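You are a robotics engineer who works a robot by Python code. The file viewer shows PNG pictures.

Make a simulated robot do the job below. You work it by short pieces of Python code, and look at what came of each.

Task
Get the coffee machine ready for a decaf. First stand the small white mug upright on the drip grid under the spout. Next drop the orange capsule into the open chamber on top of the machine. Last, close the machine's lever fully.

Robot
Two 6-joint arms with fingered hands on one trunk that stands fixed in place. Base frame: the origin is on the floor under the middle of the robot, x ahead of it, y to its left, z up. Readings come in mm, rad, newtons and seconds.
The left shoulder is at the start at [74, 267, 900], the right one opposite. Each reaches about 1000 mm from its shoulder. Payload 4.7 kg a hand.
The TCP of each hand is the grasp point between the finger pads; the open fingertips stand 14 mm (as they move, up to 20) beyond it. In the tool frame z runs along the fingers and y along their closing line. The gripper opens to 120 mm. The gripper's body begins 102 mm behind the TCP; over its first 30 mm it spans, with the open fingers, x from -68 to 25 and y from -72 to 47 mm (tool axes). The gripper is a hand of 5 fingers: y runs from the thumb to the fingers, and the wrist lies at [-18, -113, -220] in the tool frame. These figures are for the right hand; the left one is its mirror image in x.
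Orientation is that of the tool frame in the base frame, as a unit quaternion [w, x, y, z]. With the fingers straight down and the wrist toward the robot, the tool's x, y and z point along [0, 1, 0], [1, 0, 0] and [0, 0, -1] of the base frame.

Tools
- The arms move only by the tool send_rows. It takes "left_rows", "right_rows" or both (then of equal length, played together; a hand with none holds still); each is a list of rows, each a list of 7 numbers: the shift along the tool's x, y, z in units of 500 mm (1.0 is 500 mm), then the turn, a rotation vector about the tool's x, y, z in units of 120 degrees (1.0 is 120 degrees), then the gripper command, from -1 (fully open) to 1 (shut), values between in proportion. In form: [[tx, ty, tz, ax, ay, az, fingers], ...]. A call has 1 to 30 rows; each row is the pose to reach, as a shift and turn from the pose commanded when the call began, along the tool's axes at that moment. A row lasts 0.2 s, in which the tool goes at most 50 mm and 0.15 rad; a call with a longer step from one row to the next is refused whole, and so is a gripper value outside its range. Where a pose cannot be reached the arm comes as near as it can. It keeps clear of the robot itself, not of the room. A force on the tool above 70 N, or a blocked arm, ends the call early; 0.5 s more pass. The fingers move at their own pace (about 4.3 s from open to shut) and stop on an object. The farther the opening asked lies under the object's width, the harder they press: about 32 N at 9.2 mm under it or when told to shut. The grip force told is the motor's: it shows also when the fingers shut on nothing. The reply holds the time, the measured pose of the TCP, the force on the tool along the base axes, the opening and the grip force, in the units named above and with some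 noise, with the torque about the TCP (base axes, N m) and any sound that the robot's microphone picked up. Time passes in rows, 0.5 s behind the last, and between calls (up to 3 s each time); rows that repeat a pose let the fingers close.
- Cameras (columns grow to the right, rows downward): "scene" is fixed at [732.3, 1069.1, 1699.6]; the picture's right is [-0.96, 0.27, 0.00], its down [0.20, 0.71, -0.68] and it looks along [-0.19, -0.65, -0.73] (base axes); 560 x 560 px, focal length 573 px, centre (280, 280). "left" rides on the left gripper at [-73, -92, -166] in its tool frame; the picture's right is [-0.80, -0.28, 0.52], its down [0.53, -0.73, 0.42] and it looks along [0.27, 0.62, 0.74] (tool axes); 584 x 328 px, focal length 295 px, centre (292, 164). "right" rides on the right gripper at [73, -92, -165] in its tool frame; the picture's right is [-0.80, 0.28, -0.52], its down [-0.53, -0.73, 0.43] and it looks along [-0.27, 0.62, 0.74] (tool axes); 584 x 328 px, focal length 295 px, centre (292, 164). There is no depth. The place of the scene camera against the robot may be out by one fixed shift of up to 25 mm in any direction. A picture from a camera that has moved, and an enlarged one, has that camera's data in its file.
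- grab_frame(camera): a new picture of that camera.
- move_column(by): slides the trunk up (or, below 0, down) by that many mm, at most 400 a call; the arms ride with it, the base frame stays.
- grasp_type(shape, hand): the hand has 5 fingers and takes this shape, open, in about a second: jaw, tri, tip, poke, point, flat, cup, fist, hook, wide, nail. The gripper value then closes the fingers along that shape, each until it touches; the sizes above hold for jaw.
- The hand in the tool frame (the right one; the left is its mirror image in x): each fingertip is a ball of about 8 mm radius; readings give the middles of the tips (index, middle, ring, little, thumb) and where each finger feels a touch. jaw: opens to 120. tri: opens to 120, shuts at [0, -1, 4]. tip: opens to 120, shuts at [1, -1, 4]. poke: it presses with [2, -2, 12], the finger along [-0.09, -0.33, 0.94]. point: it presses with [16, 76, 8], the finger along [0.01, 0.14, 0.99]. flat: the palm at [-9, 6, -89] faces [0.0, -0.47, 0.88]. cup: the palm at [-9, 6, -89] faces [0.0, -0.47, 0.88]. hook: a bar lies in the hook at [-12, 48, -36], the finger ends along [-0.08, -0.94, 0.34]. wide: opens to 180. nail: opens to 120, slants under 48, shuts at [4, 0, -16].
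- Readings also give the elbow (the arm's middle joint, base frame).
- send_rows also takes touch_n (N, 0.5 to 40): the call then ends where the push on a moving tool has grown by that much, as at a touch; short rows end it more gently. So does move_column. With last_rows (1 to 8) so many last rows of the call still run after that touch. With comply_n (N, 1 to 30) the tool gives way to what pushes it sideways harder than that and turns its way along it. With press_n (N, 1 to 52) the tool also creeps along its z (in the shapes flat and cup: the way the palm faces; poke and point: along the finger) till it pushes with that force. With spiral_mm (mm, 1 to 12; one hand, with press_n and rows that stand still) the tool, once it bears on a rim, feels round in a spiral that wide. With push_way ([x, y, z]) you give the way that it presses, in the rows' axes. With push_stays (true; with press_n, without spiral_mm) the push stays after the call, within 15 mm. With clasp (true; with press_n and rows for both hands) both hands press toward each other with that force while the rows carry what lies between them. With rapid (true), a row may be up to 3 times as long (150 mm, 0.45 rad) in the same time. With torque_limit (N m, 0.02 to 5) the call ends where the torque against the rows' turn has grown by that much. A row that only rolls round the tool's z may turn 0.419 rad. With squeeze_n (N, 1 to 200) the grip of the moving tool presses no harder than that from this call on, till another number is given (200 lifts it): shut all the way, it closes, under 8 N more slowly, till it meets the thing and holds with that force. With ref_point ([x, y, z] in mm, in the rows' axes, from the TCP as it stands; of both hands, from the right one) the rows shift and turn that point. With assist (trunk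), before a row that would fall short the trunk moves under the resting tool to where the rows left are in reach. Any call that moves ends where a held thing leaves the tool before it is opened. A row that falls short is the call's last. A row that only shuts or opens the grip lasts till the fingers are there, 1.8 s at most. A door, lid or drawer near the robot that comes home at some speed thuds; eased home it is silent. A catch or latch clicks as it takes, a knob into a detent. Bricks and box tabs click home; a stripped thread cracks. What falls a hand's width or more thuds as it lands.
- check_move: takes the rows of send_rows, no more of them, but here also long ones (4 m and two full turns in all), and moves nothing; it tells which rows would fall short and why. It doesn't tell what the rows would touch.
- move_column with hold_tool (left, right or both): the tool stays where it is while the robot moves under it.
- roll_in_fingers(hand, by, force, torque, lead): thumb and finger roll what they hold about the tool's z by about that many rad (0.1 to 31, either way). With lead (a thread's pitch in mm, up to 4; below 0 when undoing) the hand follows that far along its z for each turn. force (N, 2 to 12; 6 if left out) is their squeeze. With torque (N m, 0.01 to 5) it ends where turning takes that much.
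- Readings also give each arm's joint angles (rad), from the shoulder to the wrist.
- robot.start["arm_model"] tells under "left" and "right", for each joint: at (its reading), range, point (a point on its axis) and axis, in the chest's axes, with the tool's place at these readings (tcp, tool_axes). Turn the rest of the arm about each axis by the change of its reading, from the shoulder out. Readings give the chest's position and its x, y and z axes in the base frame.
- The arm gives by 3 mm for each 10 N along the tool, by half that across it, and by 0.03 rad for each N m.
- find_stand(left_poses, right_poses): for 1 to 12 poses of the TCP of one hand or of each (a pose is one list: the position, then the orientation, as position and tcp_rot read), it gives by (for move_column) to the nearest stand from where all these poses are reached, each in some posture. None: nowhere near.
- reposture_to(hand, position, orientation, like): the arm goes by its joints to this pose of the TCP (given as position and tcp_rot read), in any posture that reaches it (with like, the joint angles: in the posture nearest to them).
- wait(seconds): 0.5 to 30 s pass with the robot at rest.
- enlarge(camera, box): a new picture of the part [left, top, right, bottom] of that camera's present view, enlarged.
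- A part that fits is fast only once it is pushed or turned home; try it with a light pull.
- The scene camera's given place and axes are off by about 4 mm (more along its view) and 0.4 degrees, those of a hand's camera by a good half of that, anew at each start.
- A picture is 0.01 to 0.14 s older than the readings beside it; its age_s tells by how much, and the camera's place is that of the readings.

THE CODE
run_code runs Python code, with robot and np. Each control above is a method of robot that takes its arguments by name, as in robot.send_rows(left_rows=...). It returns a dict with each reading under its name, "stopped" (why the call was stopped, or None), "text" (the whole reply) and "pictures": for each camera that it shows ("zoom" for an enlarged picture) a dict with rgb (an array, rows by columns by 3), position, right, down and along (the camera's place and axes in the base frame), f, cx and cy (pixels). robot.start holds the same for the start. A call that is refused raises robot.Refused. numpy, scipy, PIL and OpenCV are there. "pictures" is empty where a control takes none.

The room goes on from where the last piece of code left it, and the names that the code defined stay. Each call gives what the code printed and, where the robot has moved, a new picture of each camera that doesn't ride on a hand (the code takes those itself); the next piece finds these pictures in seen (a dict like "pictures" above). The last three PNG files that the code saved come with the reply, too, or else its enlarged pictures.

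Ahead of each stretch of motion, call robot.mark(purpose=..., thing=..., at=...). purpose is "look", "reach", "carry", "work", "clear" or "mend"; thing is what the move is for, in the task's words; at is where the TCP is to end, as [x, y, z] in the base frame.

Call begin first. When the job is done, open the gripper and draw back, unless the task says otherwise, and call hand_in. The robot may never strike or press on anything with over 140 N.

Request:
begin()

```text
The code runs in /workdir/runs/start0.
time_s: 0.0
left_position: [458.7, 541.5, 1191.2]
left_tcp_rot: [0.001, 0.707, 0.707, 0.0]
left_force: [-0.3, -0.3, 1.1]
left_moment: [-0.02, -0.02, 0.01]
left_finger_gap: 119.6
left_grip_force: 0.1
left_shape: jaw
left_fingertips: [[-7.1, 67.0, 3.5], [13.3, 68.5, 5.5], [33.1, 69.3, 0.0], [50.9, 66.9, -21.6], [-0.3, -69.2, 2.4]]
left_joint angles: [0.176, 2.56, 0.0, 1.269, 2.59, -1.342, -0.119]
left_elbow: [57.6, 502.2, 1258.7]
right_position: [709.3, 19.4, 1192.5]
right_tcp_rot: [0.0, 0.707, 0.707, -0.001]
right_force: [-0.1, 0.2, 0.3]
right_moment: [0.0, -0.03, 0.03]
right_finger_gap: 119.5
right_grip_force: 0.0
right_shape: jaw
right_fingertips: [[6.7, 68.3, 4.6], [-12.7, 67.6, 4.8], [-33.4, 69.2, -0.6], [-50.9, 67.6, -22.2], [0.7, -68.6, 3.2]]
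right_joint angles: [2.143, 0.159, 0.0, 0.565, 0.244, -1.993, 0.431]
right_elbow: [427.6, -125.1, 1161.1]
trunk travel left (down, up): [-376.0, 564.0]
chest position: [2.9, 1.8, 899.5]
chest axes: [[1.0, 0.0, -0.0035], [0.0, 1.0, -0.0022], [0.0035, 0.0022, 1.0]]
at 0 s; pictures: scene
```

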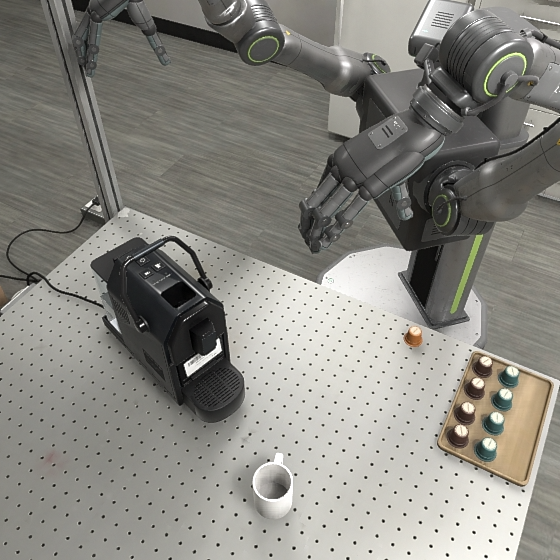

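```python
from PIL import Image
import json
print({k:(v if k not in('pictures',) else list(v)) for k,v in robot.start.items()})
def save(p,name,s=1):
    im=Image.fromarray(np.asarray(p['rgb']).astype(np.uint8))
    if s!=1: im=im.resize((int(im.width*s),int(im.height*s)),Image.LANCZOS)
    im.save(name)
def meta(p): return {k:v for k,v in p.items() if k!='rgb'}
L0=robot.grab_frame(camera='left')['pictures']['left']
R0=robot.grab_frame(camera='right')['pictures']['right']
S0=robot.grab_frame(camera='scene')['pictures']['scene']
print(meta(L0),meta(R0),meta(S0))
save(L0,'L0.png',2);save(R0,'R0.png',2);save(S0,'S0.png',2)
```

```text
{'stopped': None, 'text': 'time_s: 0.0\nleft_position: [458.7, 541.5, 1191.2]\nleft_tcp_rot: [0.001, 0.707, 0.707, 0.0]\nleft_force: [-0.3, -0.3, 1.1]\nleft_moment: [-0.02, -0.02, 0.01]\nleft_finger_gap: 119.6\nleft_grip_force: 0.1\nleft_shape: jaw\nleft_fingertips: [[-7.1, 67.0, 3.5], [13.3, 68.5, 5.5], [33.1, 69.3, 0.0], [50.9, 66.9, -21.6], [-0.3, -69.2, 2.4]]\nleft_joint angles: [0.176, 2.56, 0.0, 1.269, 2.59, -1.342, -0.119]\nleft_elbow: [57.6, 502.2, 1258.7]\nright_position: [709.3, 19.4, 1192.5]\nright_tcp_rot: [0.0, 0.707, 0.707, -0.001]\nright_force: [-0.1, 0.2, 0.3]\nright_moment: [0.0, -0.03, 0.03]\nright_finger_gap: 119.5\nright_grip_force: 0.0\nright_shape: jaw\nright_fingertips: [[6.7, 68.3, 4.6], [-12.7, 67.6, 4.8], [-33.4, 69.2, -0.6], [-50.9, 67.6, -22.2], [0.7, -68.6, 3.2]]\nright_joint angles: [2.143, 0.159, 0.0, 0.565, 0.244, -1.993, 0.431]\nright_elbow: [427.6, -125.1, 1161.1]\ntrunk travel left (down, up): [-376.0, 564.0]\nchest position: [2.9, 1.8, 899.5]\nchest axes: [[1.0, 0.0, -0.0035], [0.0, 1.0, -0.0022], [0.0035, 0.0022, 1.0]]', 'time_s': 0.0, 'left_position': [458.7, 541.5, 1191.2], 'left_tcp_rot': [0.001, 0.707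, 0.707, 0.0], 'left_force': [-0.3, -0.3, 1.1], 'left_moment': [-0.02, -0.02, 0.01], 'left_finger_gap': 119.6, 'left_grip_force': 0.1, 'left_shape': 'jaw', 'left_fingertips': [[-7.1, 67.0, 3.5], [13.3, 68.5, 5.5], [33.1, 69.3, 0.0], [50.9, 66.9, -21.6], [-0.3, -69.2, 2.4]], 'left_joint angles': [0.176, 2.56, 0.0, 1.269, 2.59, -1.342, -0.119], 'left_elbow': [57.6, 502.2, 1258.7], 'right_position': [709.3, 19.4, 1192.5], 'right_tcp_rot': [0.0, 0.707, 0.707, -0.001], 'right_force': [-0.1, 0.2, 0.3], 'right_moment': [0.0, -0.03, 0.03], 'right_finger_gap': 119.5, 'right_grip_force': 0.0, 'right_shape': 'jaw', 'right_fingertips': [[6.7, 68.3, 4.6], [-12.7, 67.6, 4.8], [-33.4, 69.2, -0.6], [-50.9, 67.6, -22.2], [0.7, -68.6, 3.2]], 'right_joint angles': [2.143, 0.159, 0.0, 0.565, 0.244, -1.993, 0.431], 'right_elbow': [427.6, -125.1, 1161.1], 'trunk travel left (down, up)': [-376.0, 564.0], 'chest position': [2.9, 1.8, 899.5], 'chest axes': [[1.0, 0.0, -0.0035], [0.0, 1.0, -0.0022], [0.0035, 0.0022, 1.0]], 'pictures': ['scene', 'right', 'left'], 'arm_model': {'left': {'at': [0.17628, 2.55987, 0.0, 1.26955, 2.59042, -1.34198, -0.11816], 'range': [[-1.15192, 2.96706], [-0.40143, 2.56563], [0.0, 0.0], [0.03491, 2.51327], [-2.86234, 2.86234], [-2.00713, 2.00713], [-3.00197, 3.00197]], 'point': [[66.9, 189.3, 1.0], [70.8, 264.7, 1.5], [56.1, 335.2, 107.4], [53.8, 498.1, 360.1], [135.3, 527.4, 426.7], [336.1, 552.6, 517.2], [369.6, 552.7, 473.6]], 'axis': [[0.001, -0.9547, -0.2977], [0.9839, -0.0522, 0.1708], [0.0, 0.0, 0.0], [0.1372, 0.8332, -0.5357], [-0.9057, -0.1135, -0.4085], [0.0933, -0.9932, 0.0693], [-0.6083, -0.0017, 0.7937]], 'slides': [False, False, False, False, False, False, False], 'tcp': [451.3, 535.3, 297.8], 'tool_axes': [[0.0003, 1.0, 0.0024], [1.0, -0.0003, 0.0081],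 [0.0081, 0.0024, -1.0]]}, 'right': {'at': [2.14257, 0.159, 0.0, 0.56479, 0.24435, -1.99264, 0.43075], 'range': [[-1.15192, 2.96706], [-0.40143, 2.56563], [0.0, 0.0], [0.03491, 2.51327], [-2.86234, 2.86234], [-2.00713, 2.00713], [-3.00197, 3.00197]], 'point': [[66.9, -193.3, 0.1], [85.5, -258.7, 32.9], [192.0, -221.4, 93.6], [422.7, -126.3, 261.2], [494.8, -88.5, 334.0], [585.9, -4.6, 518.0], [619.3, -4.5, 474.2]], 'axis': [[-0.001, -0.956, 0.2934], [0.5439, -0.2467, -0.8021], [0.0, 0.0, 0.0], [0.1169, -0.9242, 0.3636], [0.4108, 0.3783, 0.8295], [0.3322, -0.9094, 0.2502], [0.6064, 0.0027, -0.7951]], 'slides': [False, False, False, False, False, False, False], 'tcp': [700.6, 14.0, 298.4], 'tool_axes': [[-0.0002, 1.0, 0.0033], [1.0, 0.0001, 0.0058], [0.0058, 0.0033, -1.0]]}}}
{'position': array([ 367.8,  467.1, 1355.5]), 'right': array([-0.2795, -0.8043, -0.5245]), 'down': array([-0.7316,  0.5322, -0.4262]), 'along': array([ 0.6218,  0.2646, -0.7372]), 'f': 295.3, 'cx': 292.0, 'cy': 164.0, 'age_s': 0.041} {'position': array([ 616.3,   93.8, 1358.2]), 'right': array([ 0.28  , -0.8035,  0.5253]), 'down': array([-0.7334, -0.5321, -0.423 ]), 'along': array([ 0.6194, -0.2668, -0.7384]), 'f': 295.3, 'cx': 292.0, 'cy': 164.0, 'age_s': 0.04} {'position': array([ 732.3, 1069.1, 1699.6]), 'right': array([-0.9617,  0.2742,  0.    ]), 'down': array([ 0.2014,  0.7064, -0.6786]), 'along': array([-0.186 , -0.6526, -0.7345]), 'f': 573.3, 'cx': 280.0, 'cy': 280.0, 'age_s': 0.082}
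at 0 s; pictures: L0.png, R0.png, S0.png
```

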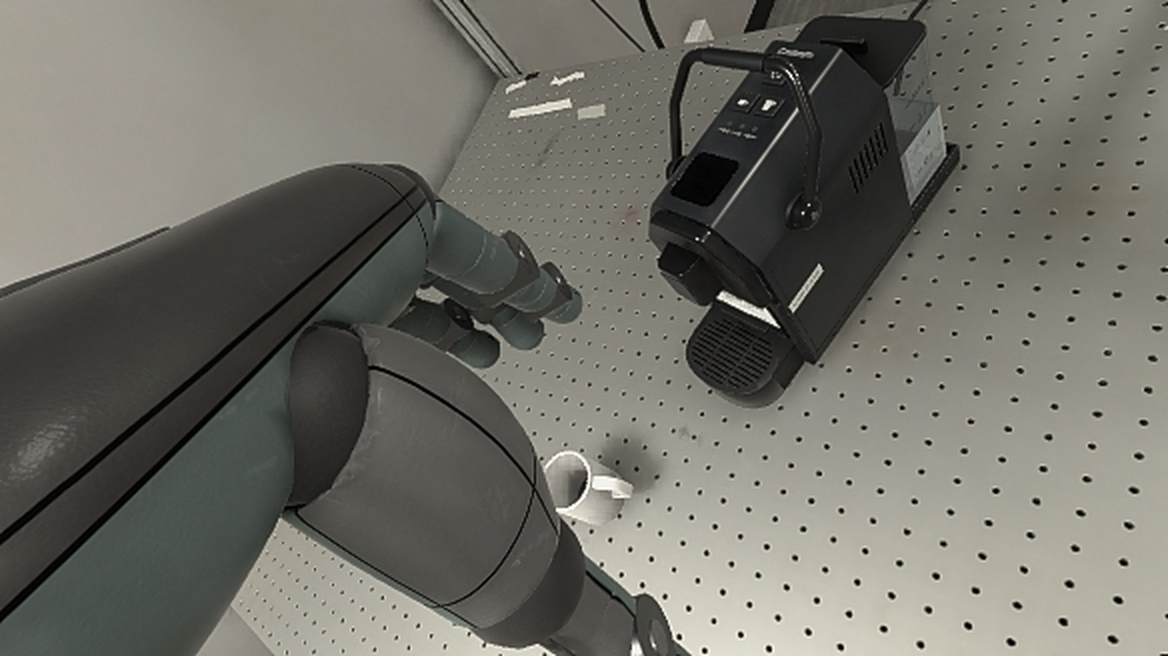

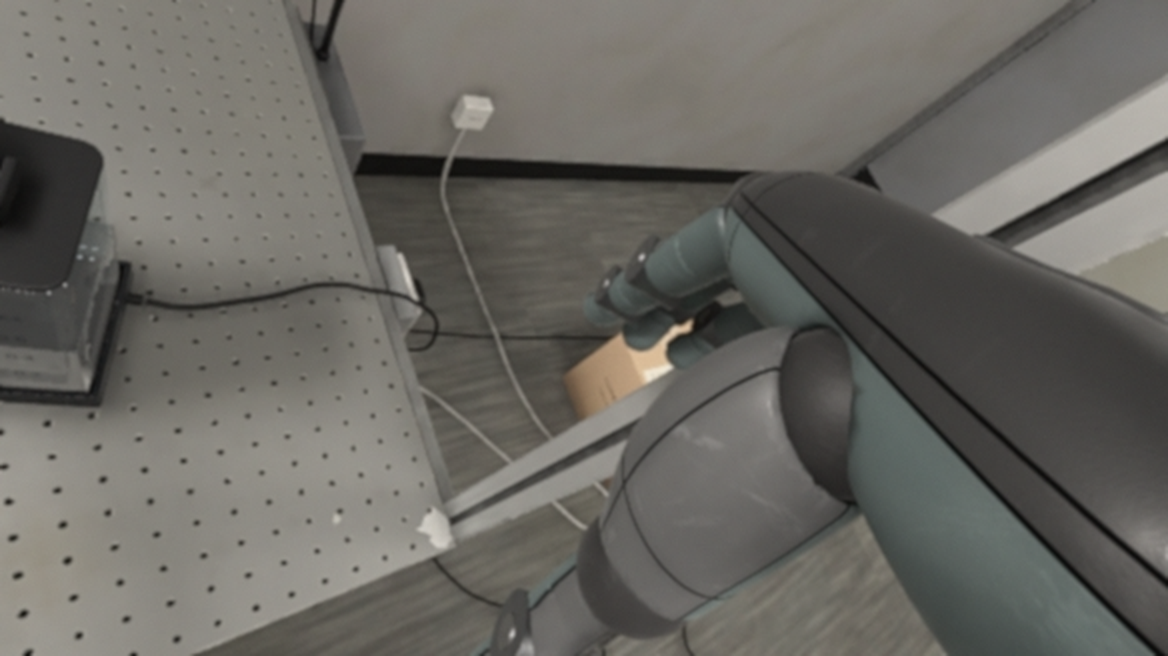

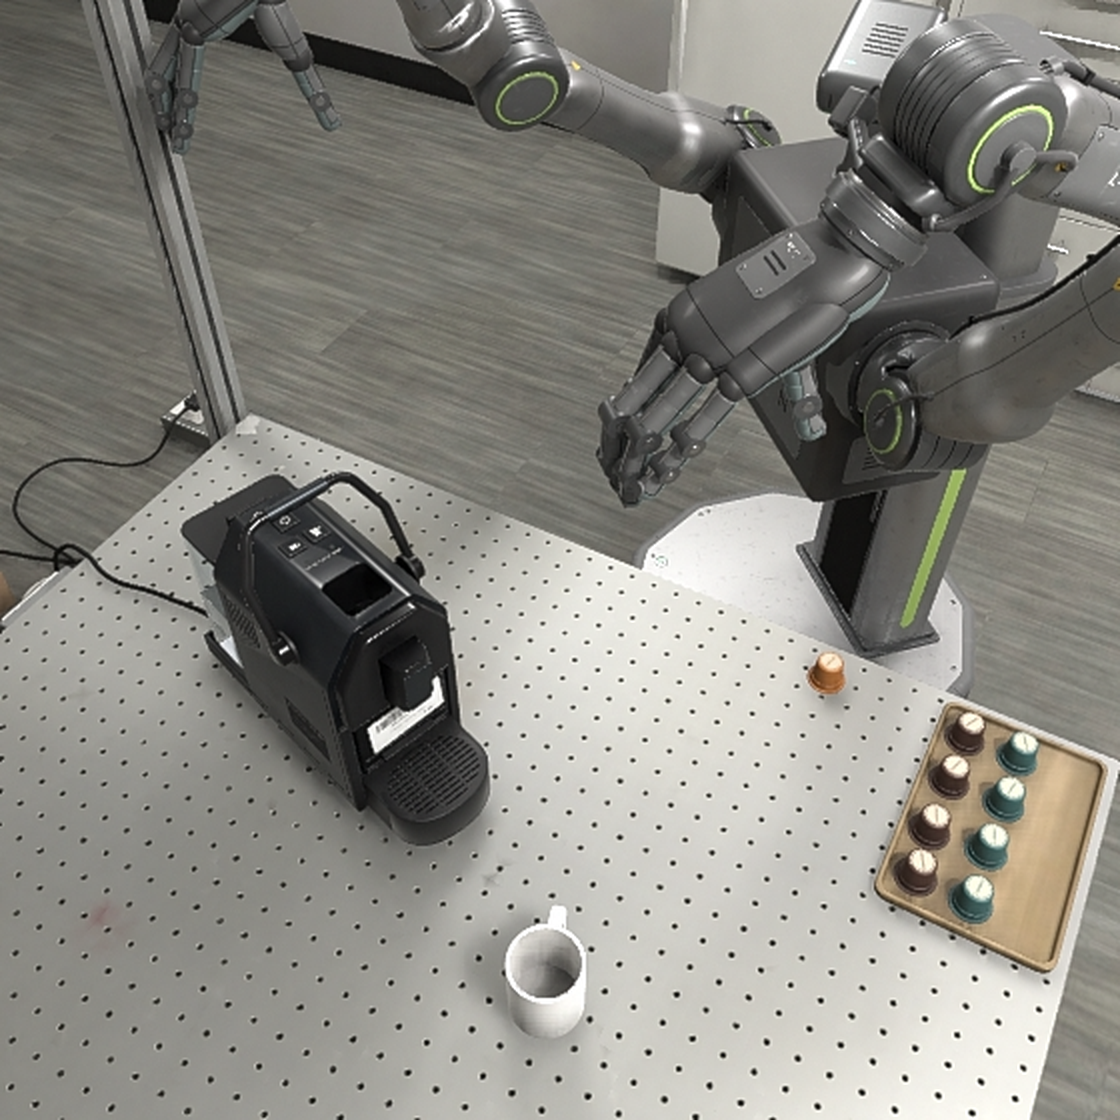

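```python
def zoom(cam,box,name=None):
    p=robot.enlarge(camera=cam,box=box)['pictures']['zoom']
    if name: save(p,name)
    print(name,np.asarray(p['rgb']).shape,meta(p))
    return p
Zs1=zoom('scene',[80,220,260,430],'a.png')
Zl1=zoom('left',[310,0,490,210],'b.png')
Zs2=zoom('scene',[230,440,320,530],'c.png')
```

```text
a.png (560, 560, 3) {'position': array([ 732.3, 1069.1, 1699.6]), 'right': array([-0.9617,  0.2742,  0.    ]), 'down': array([ 0.2014,  0.7064, -0.6786]), 'along': array([-0.186 , -0.6526, -0.7345]), 'f': 1528.8, 'cx': 573.3, 'cy': 160.0, 'age_s': 0.082}
b.png (328, 584, 3) {'position': array([ 367.8,  467.1, 1355.5]), 'right': array([-0.2795, -0.8043, -0.5245]), 'down': array([-0.7316,  0.5322, -0.4262]), 'along': array([ 0.6218,  0.2646, -0.7372]), 'f': 461.3, 'cx': 127.9, 'cy': 256.2, 'age_s': 0.041}
c.png (560, 560, 3) {'position': array([ 732.3, 1069.1, 1699.6]), 'right': array([-0.9617,  0.2742,  0.    ]), 'down': array([ 0.2014,  0.7064, -0.6786]), 'along': array([-0.186 , -0.6526, -0.7345]), 'f': 3567.1, 'cx': 311.1, 'cy': -995.6, 'age_s': 0.082}
at 0 s; pictures: a.png, b.png, c.png
```

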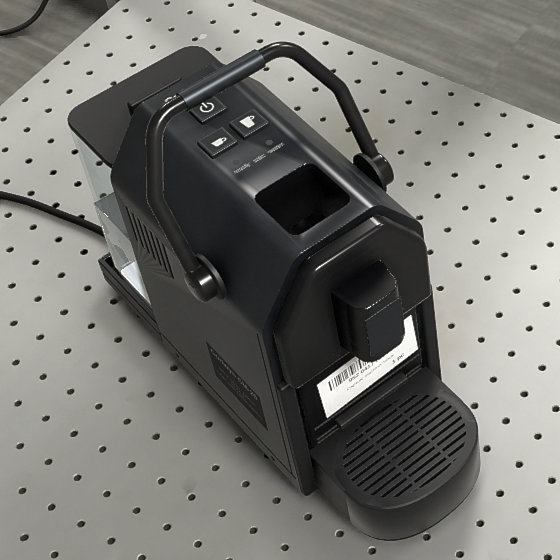

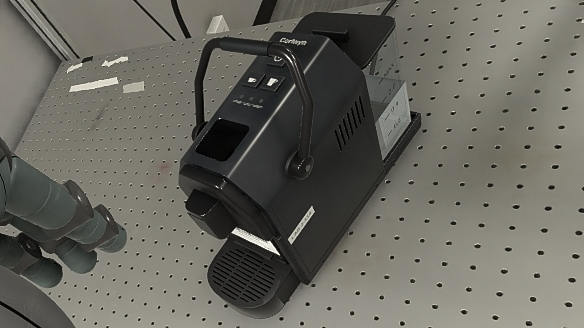

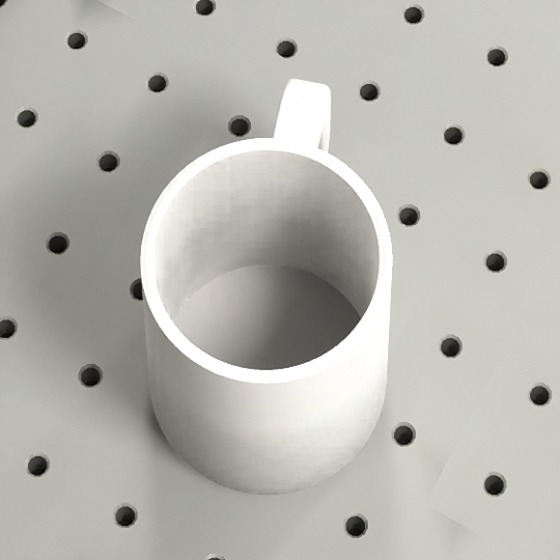

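```python
def zoom(cam,box,name=None,s=1,gamma=None):
    p=robot.enlarge(camera=cam,box=box)['pictures']['zoom']
    if name:
        q=dict(p)
        if gamma: q['rgb']=(255*(np.asarray(p['rgb'])/255.)**gamma)
        save(q,name,s)
    print(name,np.asarray(p['rgb']).shape,p['f'],p['cx'],p['cy'])
    return p
Zl_top=zoom('left',[300,10,478,110],'a.png',2,0.6)
Zl_bot=zoom('left',[300,105,478,205],'b.png',2,0.6)
Zl_mug=zoom('left',[250,215,348,270],'c.png',2)
```

```text
a.png (328, 584, 3) 968.7 -26.2 505.1
b.png (328, 584, 3) 968.7 -26.2 193.5
c.png (328, 584, 3) 1759.9 250.3 -303.8
at 0 s; pictures: a.png, b.png, c.png
```

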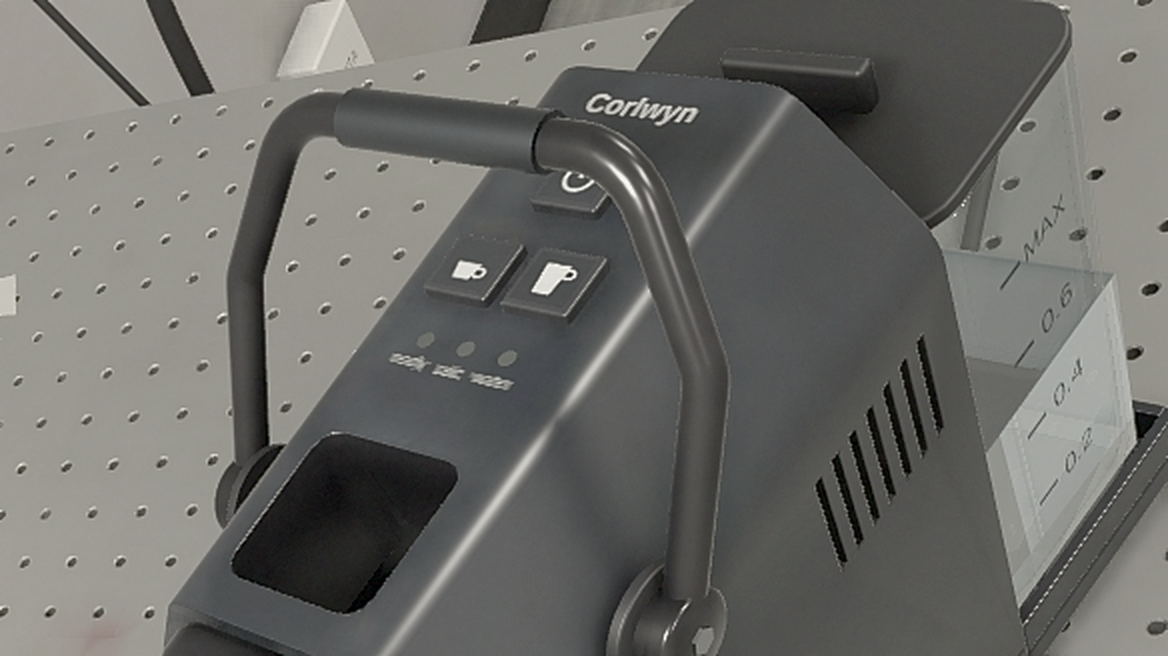

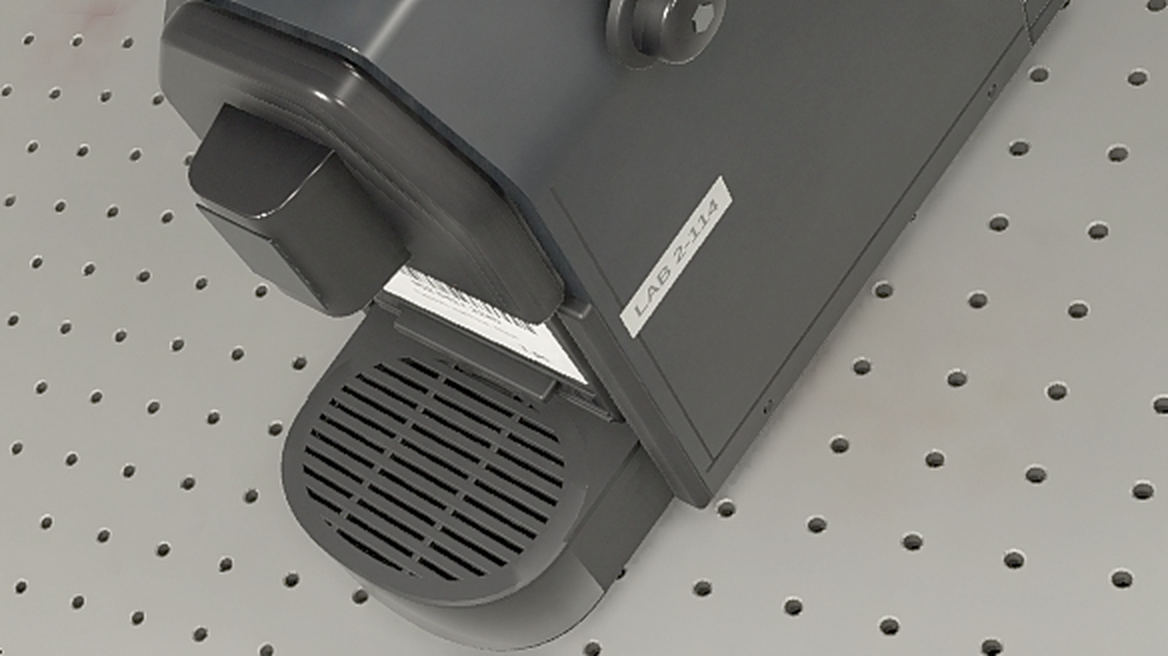

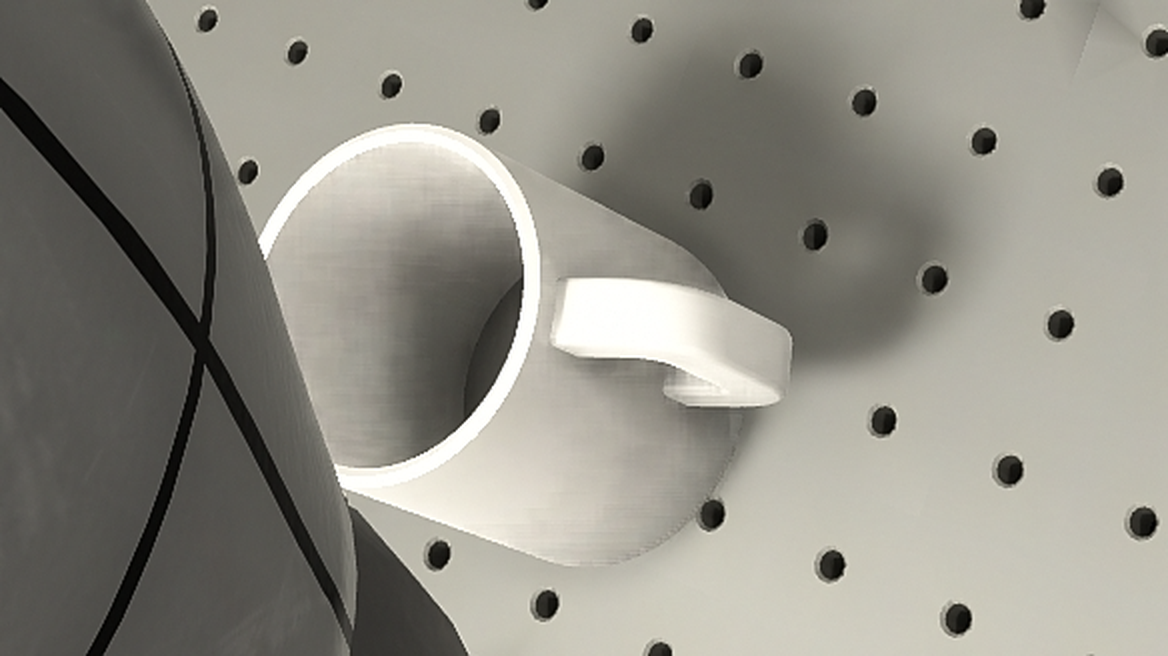

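```python
Zs_top=zoom('scene',[115,228,225,338],'a.png',2,0.6)
Zs_bot=zoom('scene',[150,315,260,425],'b.png',2,0.6)
Zs_cap=zoom('scene',[390,310,490,410],'c.png',2)
```

```text
a.png (560, 560, 3) 2918.5 840.0 264.7
b.png (560, 560, 3) 2918.5 661.8 -178.2
c.png (560, 560, 3) 3210.4 -616.0 -168.0
at 0 s; pictures: a.png, b.png, c.png
```

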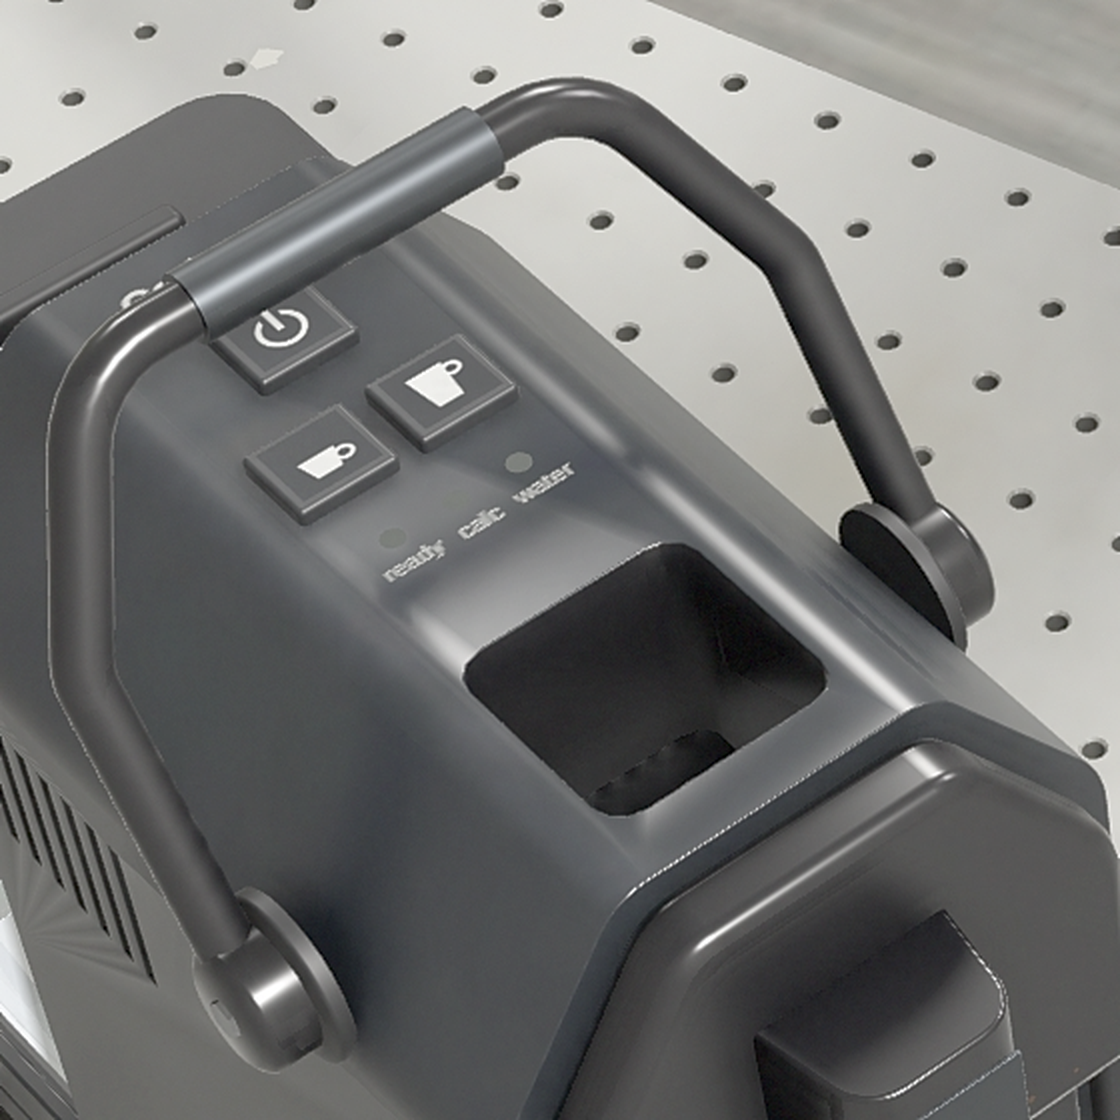

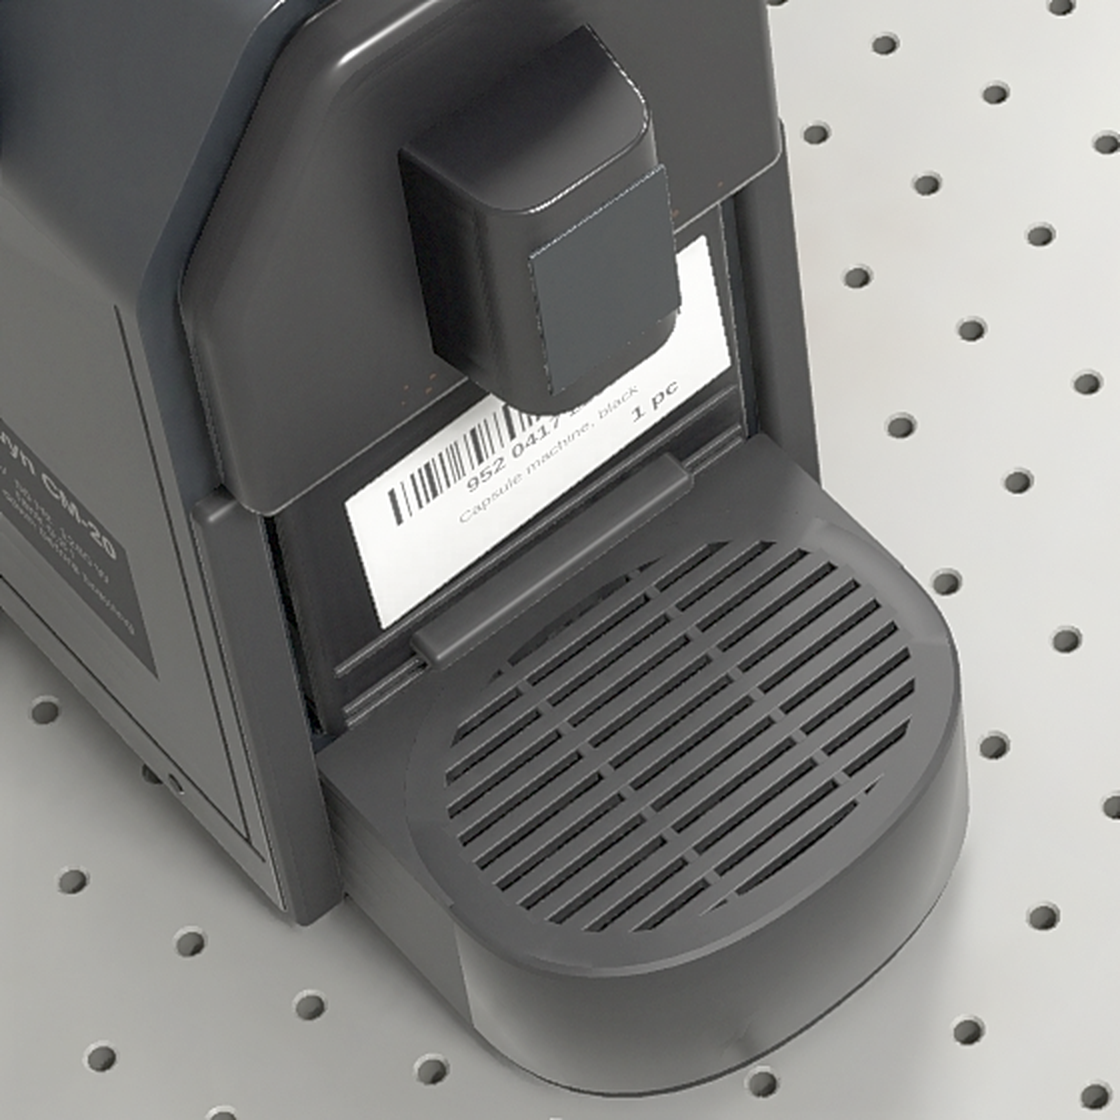

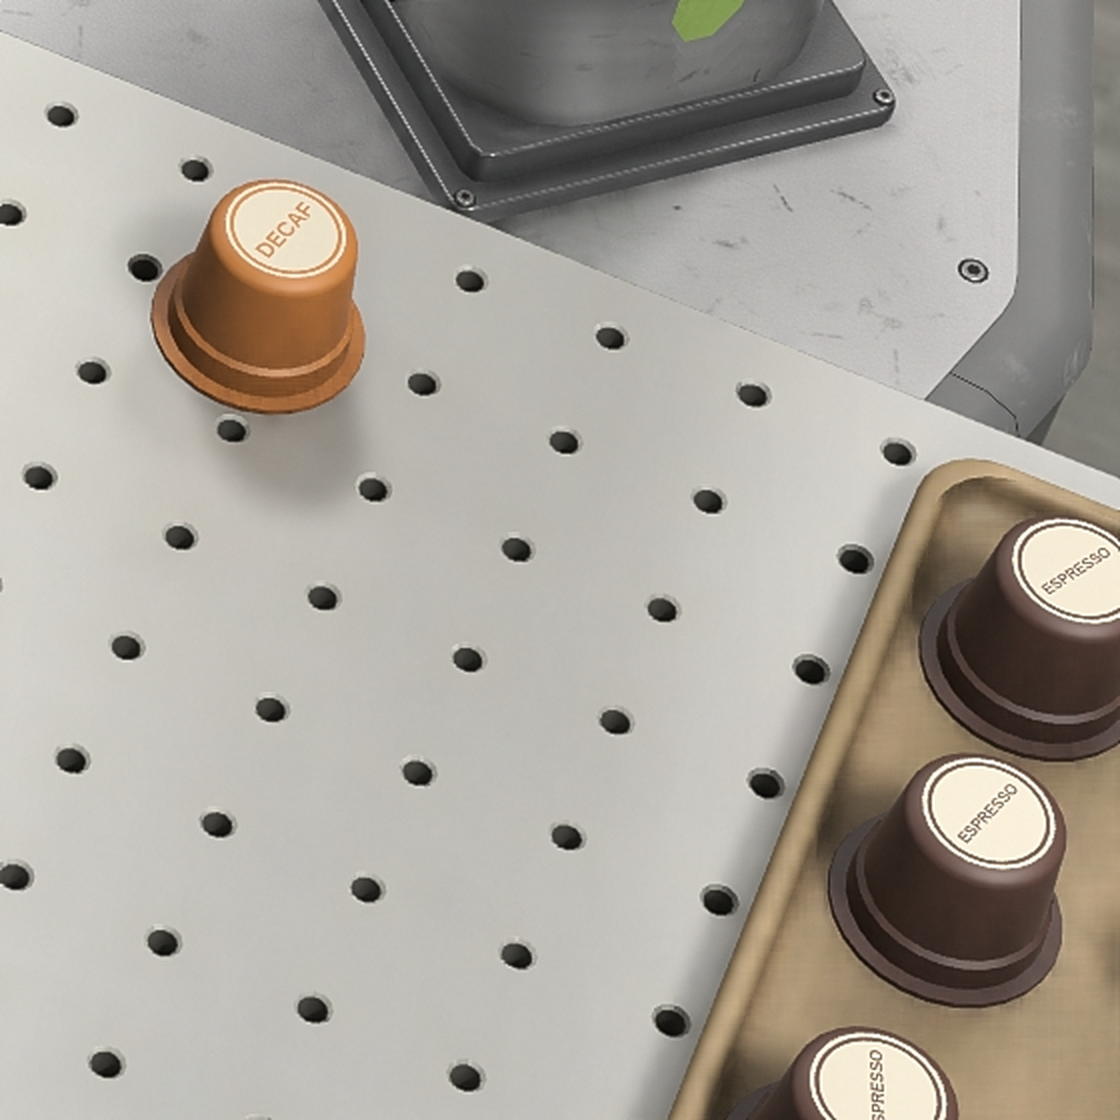

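```python
import cv2
from scipy.spatial.transform import Rotation as Rot
from scipy.optimize import least_squares
np.set_printoptions(precision=2,suppress=True,linewidth=150)
def ray(p,u,v,s=1):
    u=u/s;v=v/s
    d=np.array(p['along'])+np.array(p['right'])*(u-p['cx'])/p['f']+np.array(p['down'])*(v-p['cy'])/p['f']
    return np.array(p['position'],float),d/np.linalg.norm(d)
def tri(*rays):
    A=np.zeros((3,3));b=np.zeros(3)
    for o,d in rays:
        M=np.eye(3)-np.outer(d,d);A+=M;b+=M@o
    x=np.linalg.solve(A,b)
    return x,[round(float(np.linalg.norm(np.cross(x-o,d))),1) for o,d in rays]
def onz(r,z):
    o,d=r;return o+d*(z-o[2])/d[2]
def proj(p,X,s=1):
    X=np.atleast_2d(X)-np.array(p['position'])
    z=X@np.array(p['along'])
    return np.stack([p['cx']+p['f']*(X@np.array(p['right']))/z,p['cy']+p['f']*(X@np.array(p['down']))/z],1)*s
corr={'water':(Zl_top,507,358,Zs_top,518,462),'ready':(Zl_top,425,340,Zs_top,393,538),
'sp_l':(Zl_bot,226,103,Zs_bot,400,150),'sp_r':(Zl_bot,333,150,Zs_bot,587,25),
'lab_r':(Zl_bot,587,383,Zs_bot,731,365),'lab_l':(Zl_bot,383,289,Zs_bot,383,629),
'pl_l':(Zl_bot,197,204,Zs_bot,531,258),'pl_r':(Zl_bot,272,241,Zs_bot,664,166)}
for k,(a,u,v,b,u2,v2) in corr.items():
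    print(k,tri(ray(a,u,v,2),ray(b,u2,v2,2)))
# hole spacing as function of z
for z in [750,780,800,820]:
    a=onz(ray(Zl_mug,593,157,2),z);b=onz(ray(Zl_mug,1059,324,2),z)
    c=onz(ray(Zs_cap,61,115,2),z);d=onz(ray(Zs_cap,898,453,2),z)
    print(z,np.linalg.norm(a-b)/4,(b-a),np.linalg.norm(c-d)/6,d-c)
```

```text
water (array([ 733.68,  397.09, 1012.77]), [3.3, 3.3])
ready (array([ 755.29,  408.69, 1013.24]), [3.3, 3.3])
sp_l (array([714.95, 499.87, 982.49]), [4.4, 4.4])
sp_r (array([682.32, 483.12, 982.19]), [4.4, 4.4])
lab_r (array([663.64, 462.88, 856.8 ]), [5.1, 5.1])
lab_l (array([731.83, 498.29, 853.41]), [5.2, 5.2])
pl_l (array([698.75, 519.78, 974.56]), [4.5, 4.5])
pl_r (array([675.4 , 507.65, 974.18]), [4.6, 4.6])
750 27.47473988608287 [-77.95 -77.47   0.  ] 26.820884506785237 [-113.86  113.72    0.  ]
780 26.11348109734221 [-74.09 -73.63   0.  ] 25.97355243517239 [-110.27  110.13    0.  ]
800 25.205975238181736 [-71.51 -71.07   0.  ] 25.40866438743053 [-107.87  107.73    0.  ]
820 24.298469379021284 [-68.94 -68.52   0.  ] 24.843776339688613 [-105.47  105.34    0.  ]
at 0 s; pictures: none, as the robot has not moved
```

```python
def holes(p,z=804,dbg=None):
    g=cv2.cvtColor(np.asarray(p['rgb']).astype(np.uint8),cv2.COLOR_RGB2GRAY)
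    k=int(max(9,p['f']/600*16))|1
    bg=cv2.medianBlur(g,k).astype(float)
    rel=1-cv2.GaussianBlur(g,(3,3),0.6).astype(float)/np.maximum(bg,1)
    m=((rel>0.3)&(bg>95)).astype(np.uint8)
    n,lab,st,ce=cv2.connectedComponentsWithStats(m)
    out=[]
    for i in range(1,n):
        x,y,w,h,a=st[i]
        if x<2 or y<2 or x+w>g.shape[1]-2 or y+h>g.shape[0]-2: continue
        r=ray(p,ce[i][0]+.5,ce[i][1]+.5)
        if r[1][2]>-0.3: continue
        X=onz(r,z);d=np.linalg.norm(X-r[0]);c=r[1]@np.array(p['along'])
        ex=np.pi*(2.5*p['f']/d)**2*abs(r[1][2])/c**3
        if not(0.5*ex<a<1.7*ex) or a<0.5*w*h or max(w,h)>2.3*min(w,h): continue
        ys,xs=np.nonzero(lab[y:y+h,x:x+w]==i);wt=rel[ys+y,xs+x]
        out.append([(xs*wt).sum()/wt.sum()+x+.5,(ys*wt).sum()/wt.sum()+y+.5])
    return np.array(out).reshape(-1,2)
def norm_uv(p,uv): return (uv-np.array([p['cx'],p['cy']]))/p['f']
def tiles(cam,boxes):
    o=[]
    for b in boxes:
        p=robot.enlarge(camera=cam,box=b)['pictures']['zoom'];o.append(norm_uv(p,holes(p)))
    return np.vstack(o)
HS=tiles('scene',[[x,y,x+140,y+140] for x in (0,140,280,420) for y in (280,420)]+[[60,180,200,320]])
HL=tiles('left',[[x,y,x+178,y+100] for x in (228,406) for y in (20,120,220)])
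HR=tiles('right',[[x,y,x+196,y+110] for x in (0,) for y in (0,109,218)])
def bp(p,n,z):
    d=np.array(p['along'])+n[:,:1]*np.array(p['right'])+n[:,1:]*np.array(p['down'])
    o=np.array(p['position']);return o+d*((z-o[2])/d[:,2:])
import matplotlib
```

```text
Traceback (most recent call last):
  File "code6", line 33, in <module>
    import matplotlib
ModuleNotFoundError: No module named 'matplotlib'
at 0 s; pictures: 029_zoom.png, 030_zoom.png, 031_zoom.png
```

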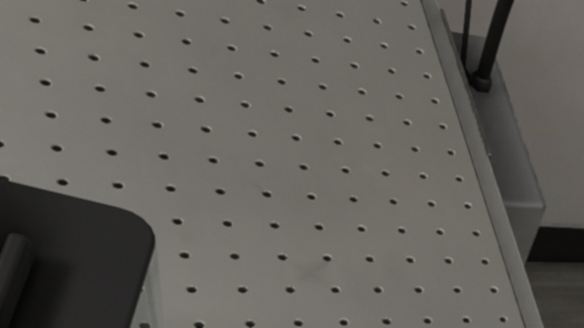

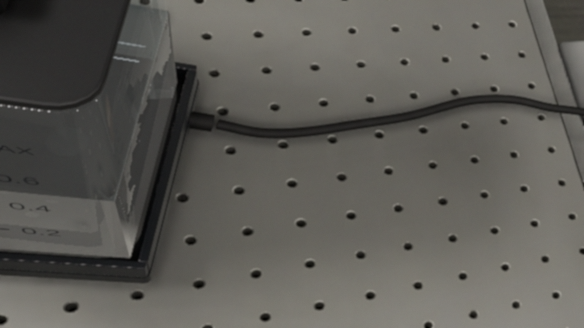

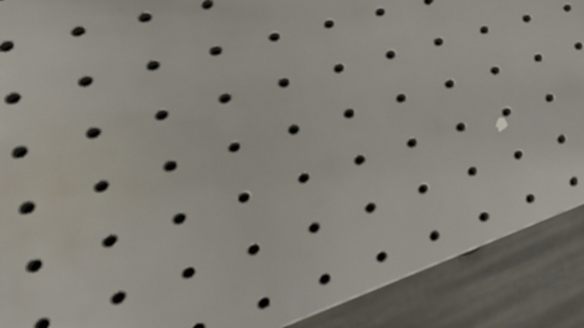

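```python
print(len(HS),len(HL),len(HR))
def adj(p,dp,dr):
    q=dict(p);R=Rot.from_rotvec(dr).as_matrix()
    q['position']=np.array(p['position'])+dp
    for k in('right','down','along'): q[k]=R@np.array(p[k])
    return q
def R2(t): return np.array([[np.cos(t),np.sin(t)],[-np.sin(t),np.cos(t)]])
def fitgrid(p,H):
    best=None
    for z in np.arange(790,830,2):
        X=bp(p,H,z)[:,:2]
        for t in np.radians(np.arange(43,47,0.2)):
            G=X@R2(t).T/25;e=np.exp(2j*np.pi*G).mean(0);s=abs(e).sum()
            if best is None or s>best[0]: best=(s,z,t,np.angle(e)/2/np.pi)
    s,z,t,o=best
    x=np.array([z,t,o[0],o[1],0,0])
    def G(x): return bp(adj(p,0,[x[4],x[5],0]),H,x[0])[:,:2]@R2(x[1]).T/25-x[2:4]
    for it in range(3):
        I=np.round(G(x))
        x=least_squares(lambda x:((G(x)-I)*25).ravel(),x,loss='cauchy',f_scale=0.5).x
    e=np.linalg.norm((G(x)-I)*25,axis=1)
    print(s,'z',x[0],'ang',np.degrees(x[1]),'off',x[2:4]*25,'tilt',np.degrees(x[4:]),'res',np.median(e),(e<1.5).sum())
    return x,I,e<1.5
gS=fitgrid(S0,HS);gL=fitgrid(L0,HL);gR=fitgrid(R0,HR)
```

```text
606 460 198
1.9805187275147886 z 813.7244689225624 ang 45.21280006637598 off [-7.83 -6.06] tilt [0.13 0.19] res 0.061226123719927014 604
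1.9541543479566206 z 809.7313382611993 ang 44.89468710936891 off [-7.68  1.94] tilt [ 0.13 -0.3 ] res 0.1076026925449573 459
1.9940715400132598 z 806.7420058578223 ang 44.85718297321599 off [-6.66 -4.57] tilt [ 0.02 -0.23] res 0.09196014205079223 198
at 0 s; pictures: none, as the robot has not moved
```

```python
cams=[(S0,HS,gS),(L0,HL,gL),(R0,HR,gR)]
def resid(x,shift):
    r=[]
    for i,(p,H,(g,I,ok)) in enumerate(cams):
        dp=x[4+6*i:7+6*i];dr=x[7+6*i:10+6*i]
        G=bp(adj(p,dp,dr),H[ok],x[0])[:,:2]@R2(x[1]).T-x[2:4]-25*(I[ok]+shift[i])
        r.append(G.ravel()/0.5)
        r.append(dp/(15 if i==0 else 2.2));r.append(dr/np.radians(.4 if i==0 else .23))
    return np.concatenate(r)
for sh in [np.zeros((3,2))]:
    x0=np.zeros(22);x0[:4]=[808,np.radians(45),-7,0]
    s=least_squares(resid,x0,args=(sh,),x_scale=[1,.001,1,1]+[1,1,1,.001,.001,.001]*3)
    X=s.x;print(s.cost,X[0],np.degrees(X[1]),X[2:4])
    for i in range(3): print(X[4+6*i:7+6*i],np.degrees(X[7+6*i:10+6*i]))
GRID=X[:4].copy();CAL=X.copy()
cS=lambda p:adj(p,CAL[4:7],CAL[7:10])
cL0=lambda p:adj(p,CAL[10:13],CAL[13:16])
for k,(a,u,v,b,u2,v2) in corr.items():
    print(k,tri(ray(cL0(a),u,v,2),ray(cS(b),u2,v2,2)))
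```

```text
62.109840366565756 808.2561924559428 44.955702930868085 [-7.5  -1.95]
[ 2.12 -0.15 -5.48] [ 0.13  0.19 -0.26]
[ 2.39 -2.2  -1.48] [ 0.13 -0.3   0.06]
[-2.43  2.21  1.6 ] [ 0.03 -0.21  0.1 ]
water (array([ 732.71,  399.6 , 1012.95]), [1.4, 1.4])
ready (array([ 754.21,  411.11, 1013.47]), [1.5, 1.5])
sp_l (array([715.01, 501.68, 982.18]), [0.3, 0.3])
sp_r (array([682.54, 484.97, 981.65]), [0.3, 0.3])
lab_r (array([664.01, 465.24, 856.99]), [0.1, 0.1])
lab_l (array([731.82, 500.55, 854.18]), [0.2, 0.2])
pl_l (array([699.09, 521.52, 974.07]), [0.1, 0.1])
pl_r (array([675.85, 509.42, 973.51]), [0.0, 0.0])
at 0 s; pictures: none, as the robot has not moved
```

```python
ZT=808.5
th=np.radians(27.4);Sx=np.array([np.cos(th),np.sin(th),0]);Fw=np.array([-np.sin(th),np.cos(th),0]);Up=np.array([0,0,1.])
O=np.array([698.6,493.2,0]);MR=np.stack([Sx,Fw,Up],1)
toM=lambda X:(np.asarray(X)-O)@MR
frM=lambda m:O+np.asarray(m)@MR.T
def T(name,a,u,v,b,u2,v2):
    x,e=tri(ray(cL0(a),u,v,2),ray(cS(b),u2,v2,2));print(name,x,toM(x),e);return x
T('btn small fl',Zl_top,425,288,Zs_top,302,514)
T('btn small fr',Zl_top,486,299,Zs_top,398,457)
T('btn small br',Zl_top,525,245,Zs_top,338,404)
T('btn big fr',Zl_top,567,314,Zs_top,515,382)
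T('btn big br',Zl_top,607,257,Zs_top,456,335)
T('sleeve l',Zl_top,340,116,Zs_top,190,305)
T('sleeve r',Zl_top,545,141,Zs_top,485,138)
T('plate bl',Zl_bot,252,273,Zs_bot,551,396)
T('plate br',Zl_bot,326,314,Zs_bot,681,308)
T('tray seam',Zl_bot,548,399,Zs_bot,693,478)
for nm,pts,p in [('S',[(464,680),(660,543),(827,680),(612,815),(560,600),(750,597),(730,758),(525,752)],cS(Zs_top)),('L',[(232,568),(335,433),(457,475),(350,613),(395,447),(410,545),(290,598),(278,500)],cL0(Zl_top))]:
    for u,v in pts: print(nm,toM(onz(ray(p,u,v,2),1012)))
def circ(views,x0):
    def r(x): return np.concatenate([[np.linalg.norm(onz(ray(p,u,v,s),x[2])[:2]-x[:2])-x[3] for u,v in pts] for p,s,pts in views])
    s=least_squares(r,x0);print(s.x,toM(s.x[:3]),np.round(s.fun,1));return s.x
mugrim=circ([(cS(Zs2),1,[(141,260),(393,258),(267,138),(268,383)]),(cL0(Zl_mug),2,[(415,124),(540,275),(370,488),(260,240),(495,420),(500,162)])],[590,690,880,29])
grid=circ([(cS(Zs_bot),2,[(446,780),(915,680),(770,541),(600,931),(850,565),(497,888),(465,727),(880,778)]),(cL0(Zl_bot),2,[(303,468),(565,465),(410,357),(455,580),(343,388),(530,547)])],[680,530,850,40])
```

```text
btn small fl [ 767.34  403.8  1015.56] [  19.89 -111.01 1015.56] [1.6, 1.6]
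btn small fr [ 751.11  395.05 1015.22] [   1.45 -111.3  1015.22] [1.7, 1.7]
btn small br [ 758.81  380.41 1015.11] [   1.55 -127.84 1015.11] [1.8, 1.8]
btn big fr [ 730.53  383.98 1015.36] [ -21.91 -111.66 1015.36] [1.5, 1.5]
btn big br [ 738.39  369.51 1014.91] [ -21.59 -128.13 1014.91] [2.0, 2.0]
sleeve l [ 776.09  402.68 1064.43] [  27.13 -116.03 1064.43] [2.0, 2.0]
sleeve r [ 727.61  375.54 1062.08] [ -28.39 -117.81 1062.08] [2.1, 2.1]
plate bl [699.1  522.17 938.23] [ 13.77  25.49 938.23] [0.4, 0.4]
plate br [675.62 510.26 936.71] [-12.56  25.72 936.71] [0.7, 0.7]
tray seam [674.37 476.95 842.99] [-28.99  -3.27 842.99] [0.1, 0.1]
S [  20.56  -65.55 1012.  ]
S [ -18.91  -67.93 1012.  ]
S [ -20.33  -26.91 1012.  ]
S [  20.22  -27.74 1012.  ]
S [  -0.18  -68.91 1012.  ]
S [ -22.23  -48.95 1012.  ]
S [   0.27  -24.53 1012.  ]
S [  22.37  -47.08 1012.  ]
L [  21.54  -28.19 1012.  ]
L [  20.17  -70.67 1012.  ]
L [ -19.69  -68.37 1012.  ]
L [ -17.84  -27.26 1012.  ]
L [   1.25  -71.2  1012.  ]
L [ -20.54  -48.04 1012.  ]
L [   0.13  -25.82 1012.  ]
L [  22.48  -49.1  1012.  ]
[638.99 722.19 857.4   30.53] [ 52.46 230.73 857.4 ] [ 2.4 -2.7  0.8 -1.  -1.3 -0.7  1.9  0.4  1.6 -1.4]
[685.65 516.59 827.54  40.78] [ -0.73  26.72 827.54] [ 0.4 -0.2 -0.3  0.2  2.1  2.  -3.1 -5.1  1.9  0.3 -2.4 -0.3  1.7  2.7]
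at 0 s; pictures: none, as the robot has not moved
```

```python
corr.update({'b1':(Zl_top,425,288,Zs_top,302,514),'b2':(Zl_top,486,299,Zs_top,398,457),'b3':(Zl_top,567,314,Zs_top,515,382)})
sols={}
for a_ in(-1,0,1):
  for b_ in(-1,0,1):
    sh=np.zeros((3,2));sh[0]=[a_,b_]
    s=least_squares(resid,x0,args=(sh,),x_scale=[1,.001,1,1]+[1,1,1,.001,.001,.001]*3)
    CAL=s.x.copy();sols[a_,b_]=CAL
    print((a_,b_),'shift',CAL[4:7],[tri(ray(cL0(a),u,v,2),ray(cS(b),u2,v2,2))[1][0] for k,(a,u,v,b,u2,v2) in corr.items()])
    circ([(cS(Zs2),1,[(141,260),(393,258),(267,138),(268,383)]),(cL0(Zl_mug),2,[(415,124),(540,275),(370,488),(260,240),(495,420),(500,162)])],[590,690,880,29])
```

```text
(-1, -1) shift [  1.93 -35.07  -5.48] [9.8, 9.7, 10.9, 11.0, 11.2, 11.4, 11.1, 11.1, 9.6, 9.4, 9.7]
[632.59 706.08 880.89  29.9 ] [ 39.36 219.38 880.89] [ 13.7 -12.5   9.2  -3.9  -9.7  -2.    8.7  -0.8   5.6  -8.2]
(-1, 0) shift [-15.18 -17.68  -5.48] [0.1, 0.1, 0.0, 0.0, 0.3, 0.1, 0.1, 0.1, 0.1, 0.1, 0.2]
[626.2  712.28 879.25  29.57] [ 36.54 227.82 879.25] [ 0.  -0.1 -0.  -0.1  0.1 -0.3 -0.2  0.1  0.5 -0.1]
(-1, 1) shift [-32.27  -0.27  -5.48] [9.6, 9.6, 10.8, 11.0, 11.8, 11.3, 11.2, 11.3, 9.4, 9.6, 9.4]
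[619.92 719.23 880.13  32.11] [ 34.16 236.88 880.13] [-14.1  11.5  -6.4   7.3   6.8   3.4 -11.1  -1.4  -2.9   6.9]
(0, -1) shift [ 19.23 -17.52  -5.48] [8.3, 8.2, 10.6, 10.7, 11.5, 11.6, 11.0, 11.2, 7.9, 7.8, 8.1]
[645.48 717.29 858.09  31.53] [ 55.96 223.4  858.09] [ 16.  -14.6  11.7  -5.4 -11.   -2.2   9.5  -1.1   6.2  -9.1]
(0, 0) shift [ 2.12 -0.15 -5.48] [1.4, 1.5, 0.3, 0.3, 0.1, 0.2, 0.1, 0.0, 1.6, 1.7, 1.5]
[638.99 722.19 857.4   30.53] [ 52.46 230.73 857.4 ] [ 2.4 -2.7  0.8 -1.  -1.3 -0.7  1.9  0.4  1.6 -1.4]
(0, 1) shift [-14.97  17.25  -5.48] [11.1, 11.1, 11.2, 11.3, 11.4, 11.1, 11.3, 11.3, 11.1, 11.2, 11.0]
[633.08 729.57 856.58  32.53] [ 50.61 240.   856.58] [-12.4   9.4  -5.2   5.    6.2   2.7  -8.9  -0.3  -2.5   6. ]
(1, -1) shift [36.52  0.03 -5.48] [6.8, 6.7, 10.2, 10.5, 11.9, 11.7, 11.0, 11.3, 6.2, 6.2, 6.5]
[658.1  728.97 835.15  33.39] [ 72.54 227.95 835.15] [ 18.7 -16.3  14.5  -6.8 -12.   -2.4   9.7  -1.8   6.3  -9.8]
(1, 0) shift [19.42 17.39 -5.48] [2.9, 3.0, 0.7, 0.5, 0.5, 0.4, 0.1, 0.0, 3.3, 3.4, 3.1]
[651.79 732.19 835.56  31.59] [ 68.42 233.72 835.56] [ 4.6 -5.4  1.7 -1.9 -2.7 -1.   4.   0.7  2.8 -2.7]
(1, 1) shift [ 2.33 34.77 -5.48] [12.6, 12.6, 11.5, 11.5, 11.0, 10.9, 11.3, 11.2, 12.7, 12.9, 12.6]
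[646.15 739.69 833.68  33.09] [ 66.87 242.98 833.68] [-10.3   7.2  -4.3   3.    5.4   2.1  -6.6   0.4  -1.8   5. ]
at 0 s; pictures: none, as the robot has not moved
```

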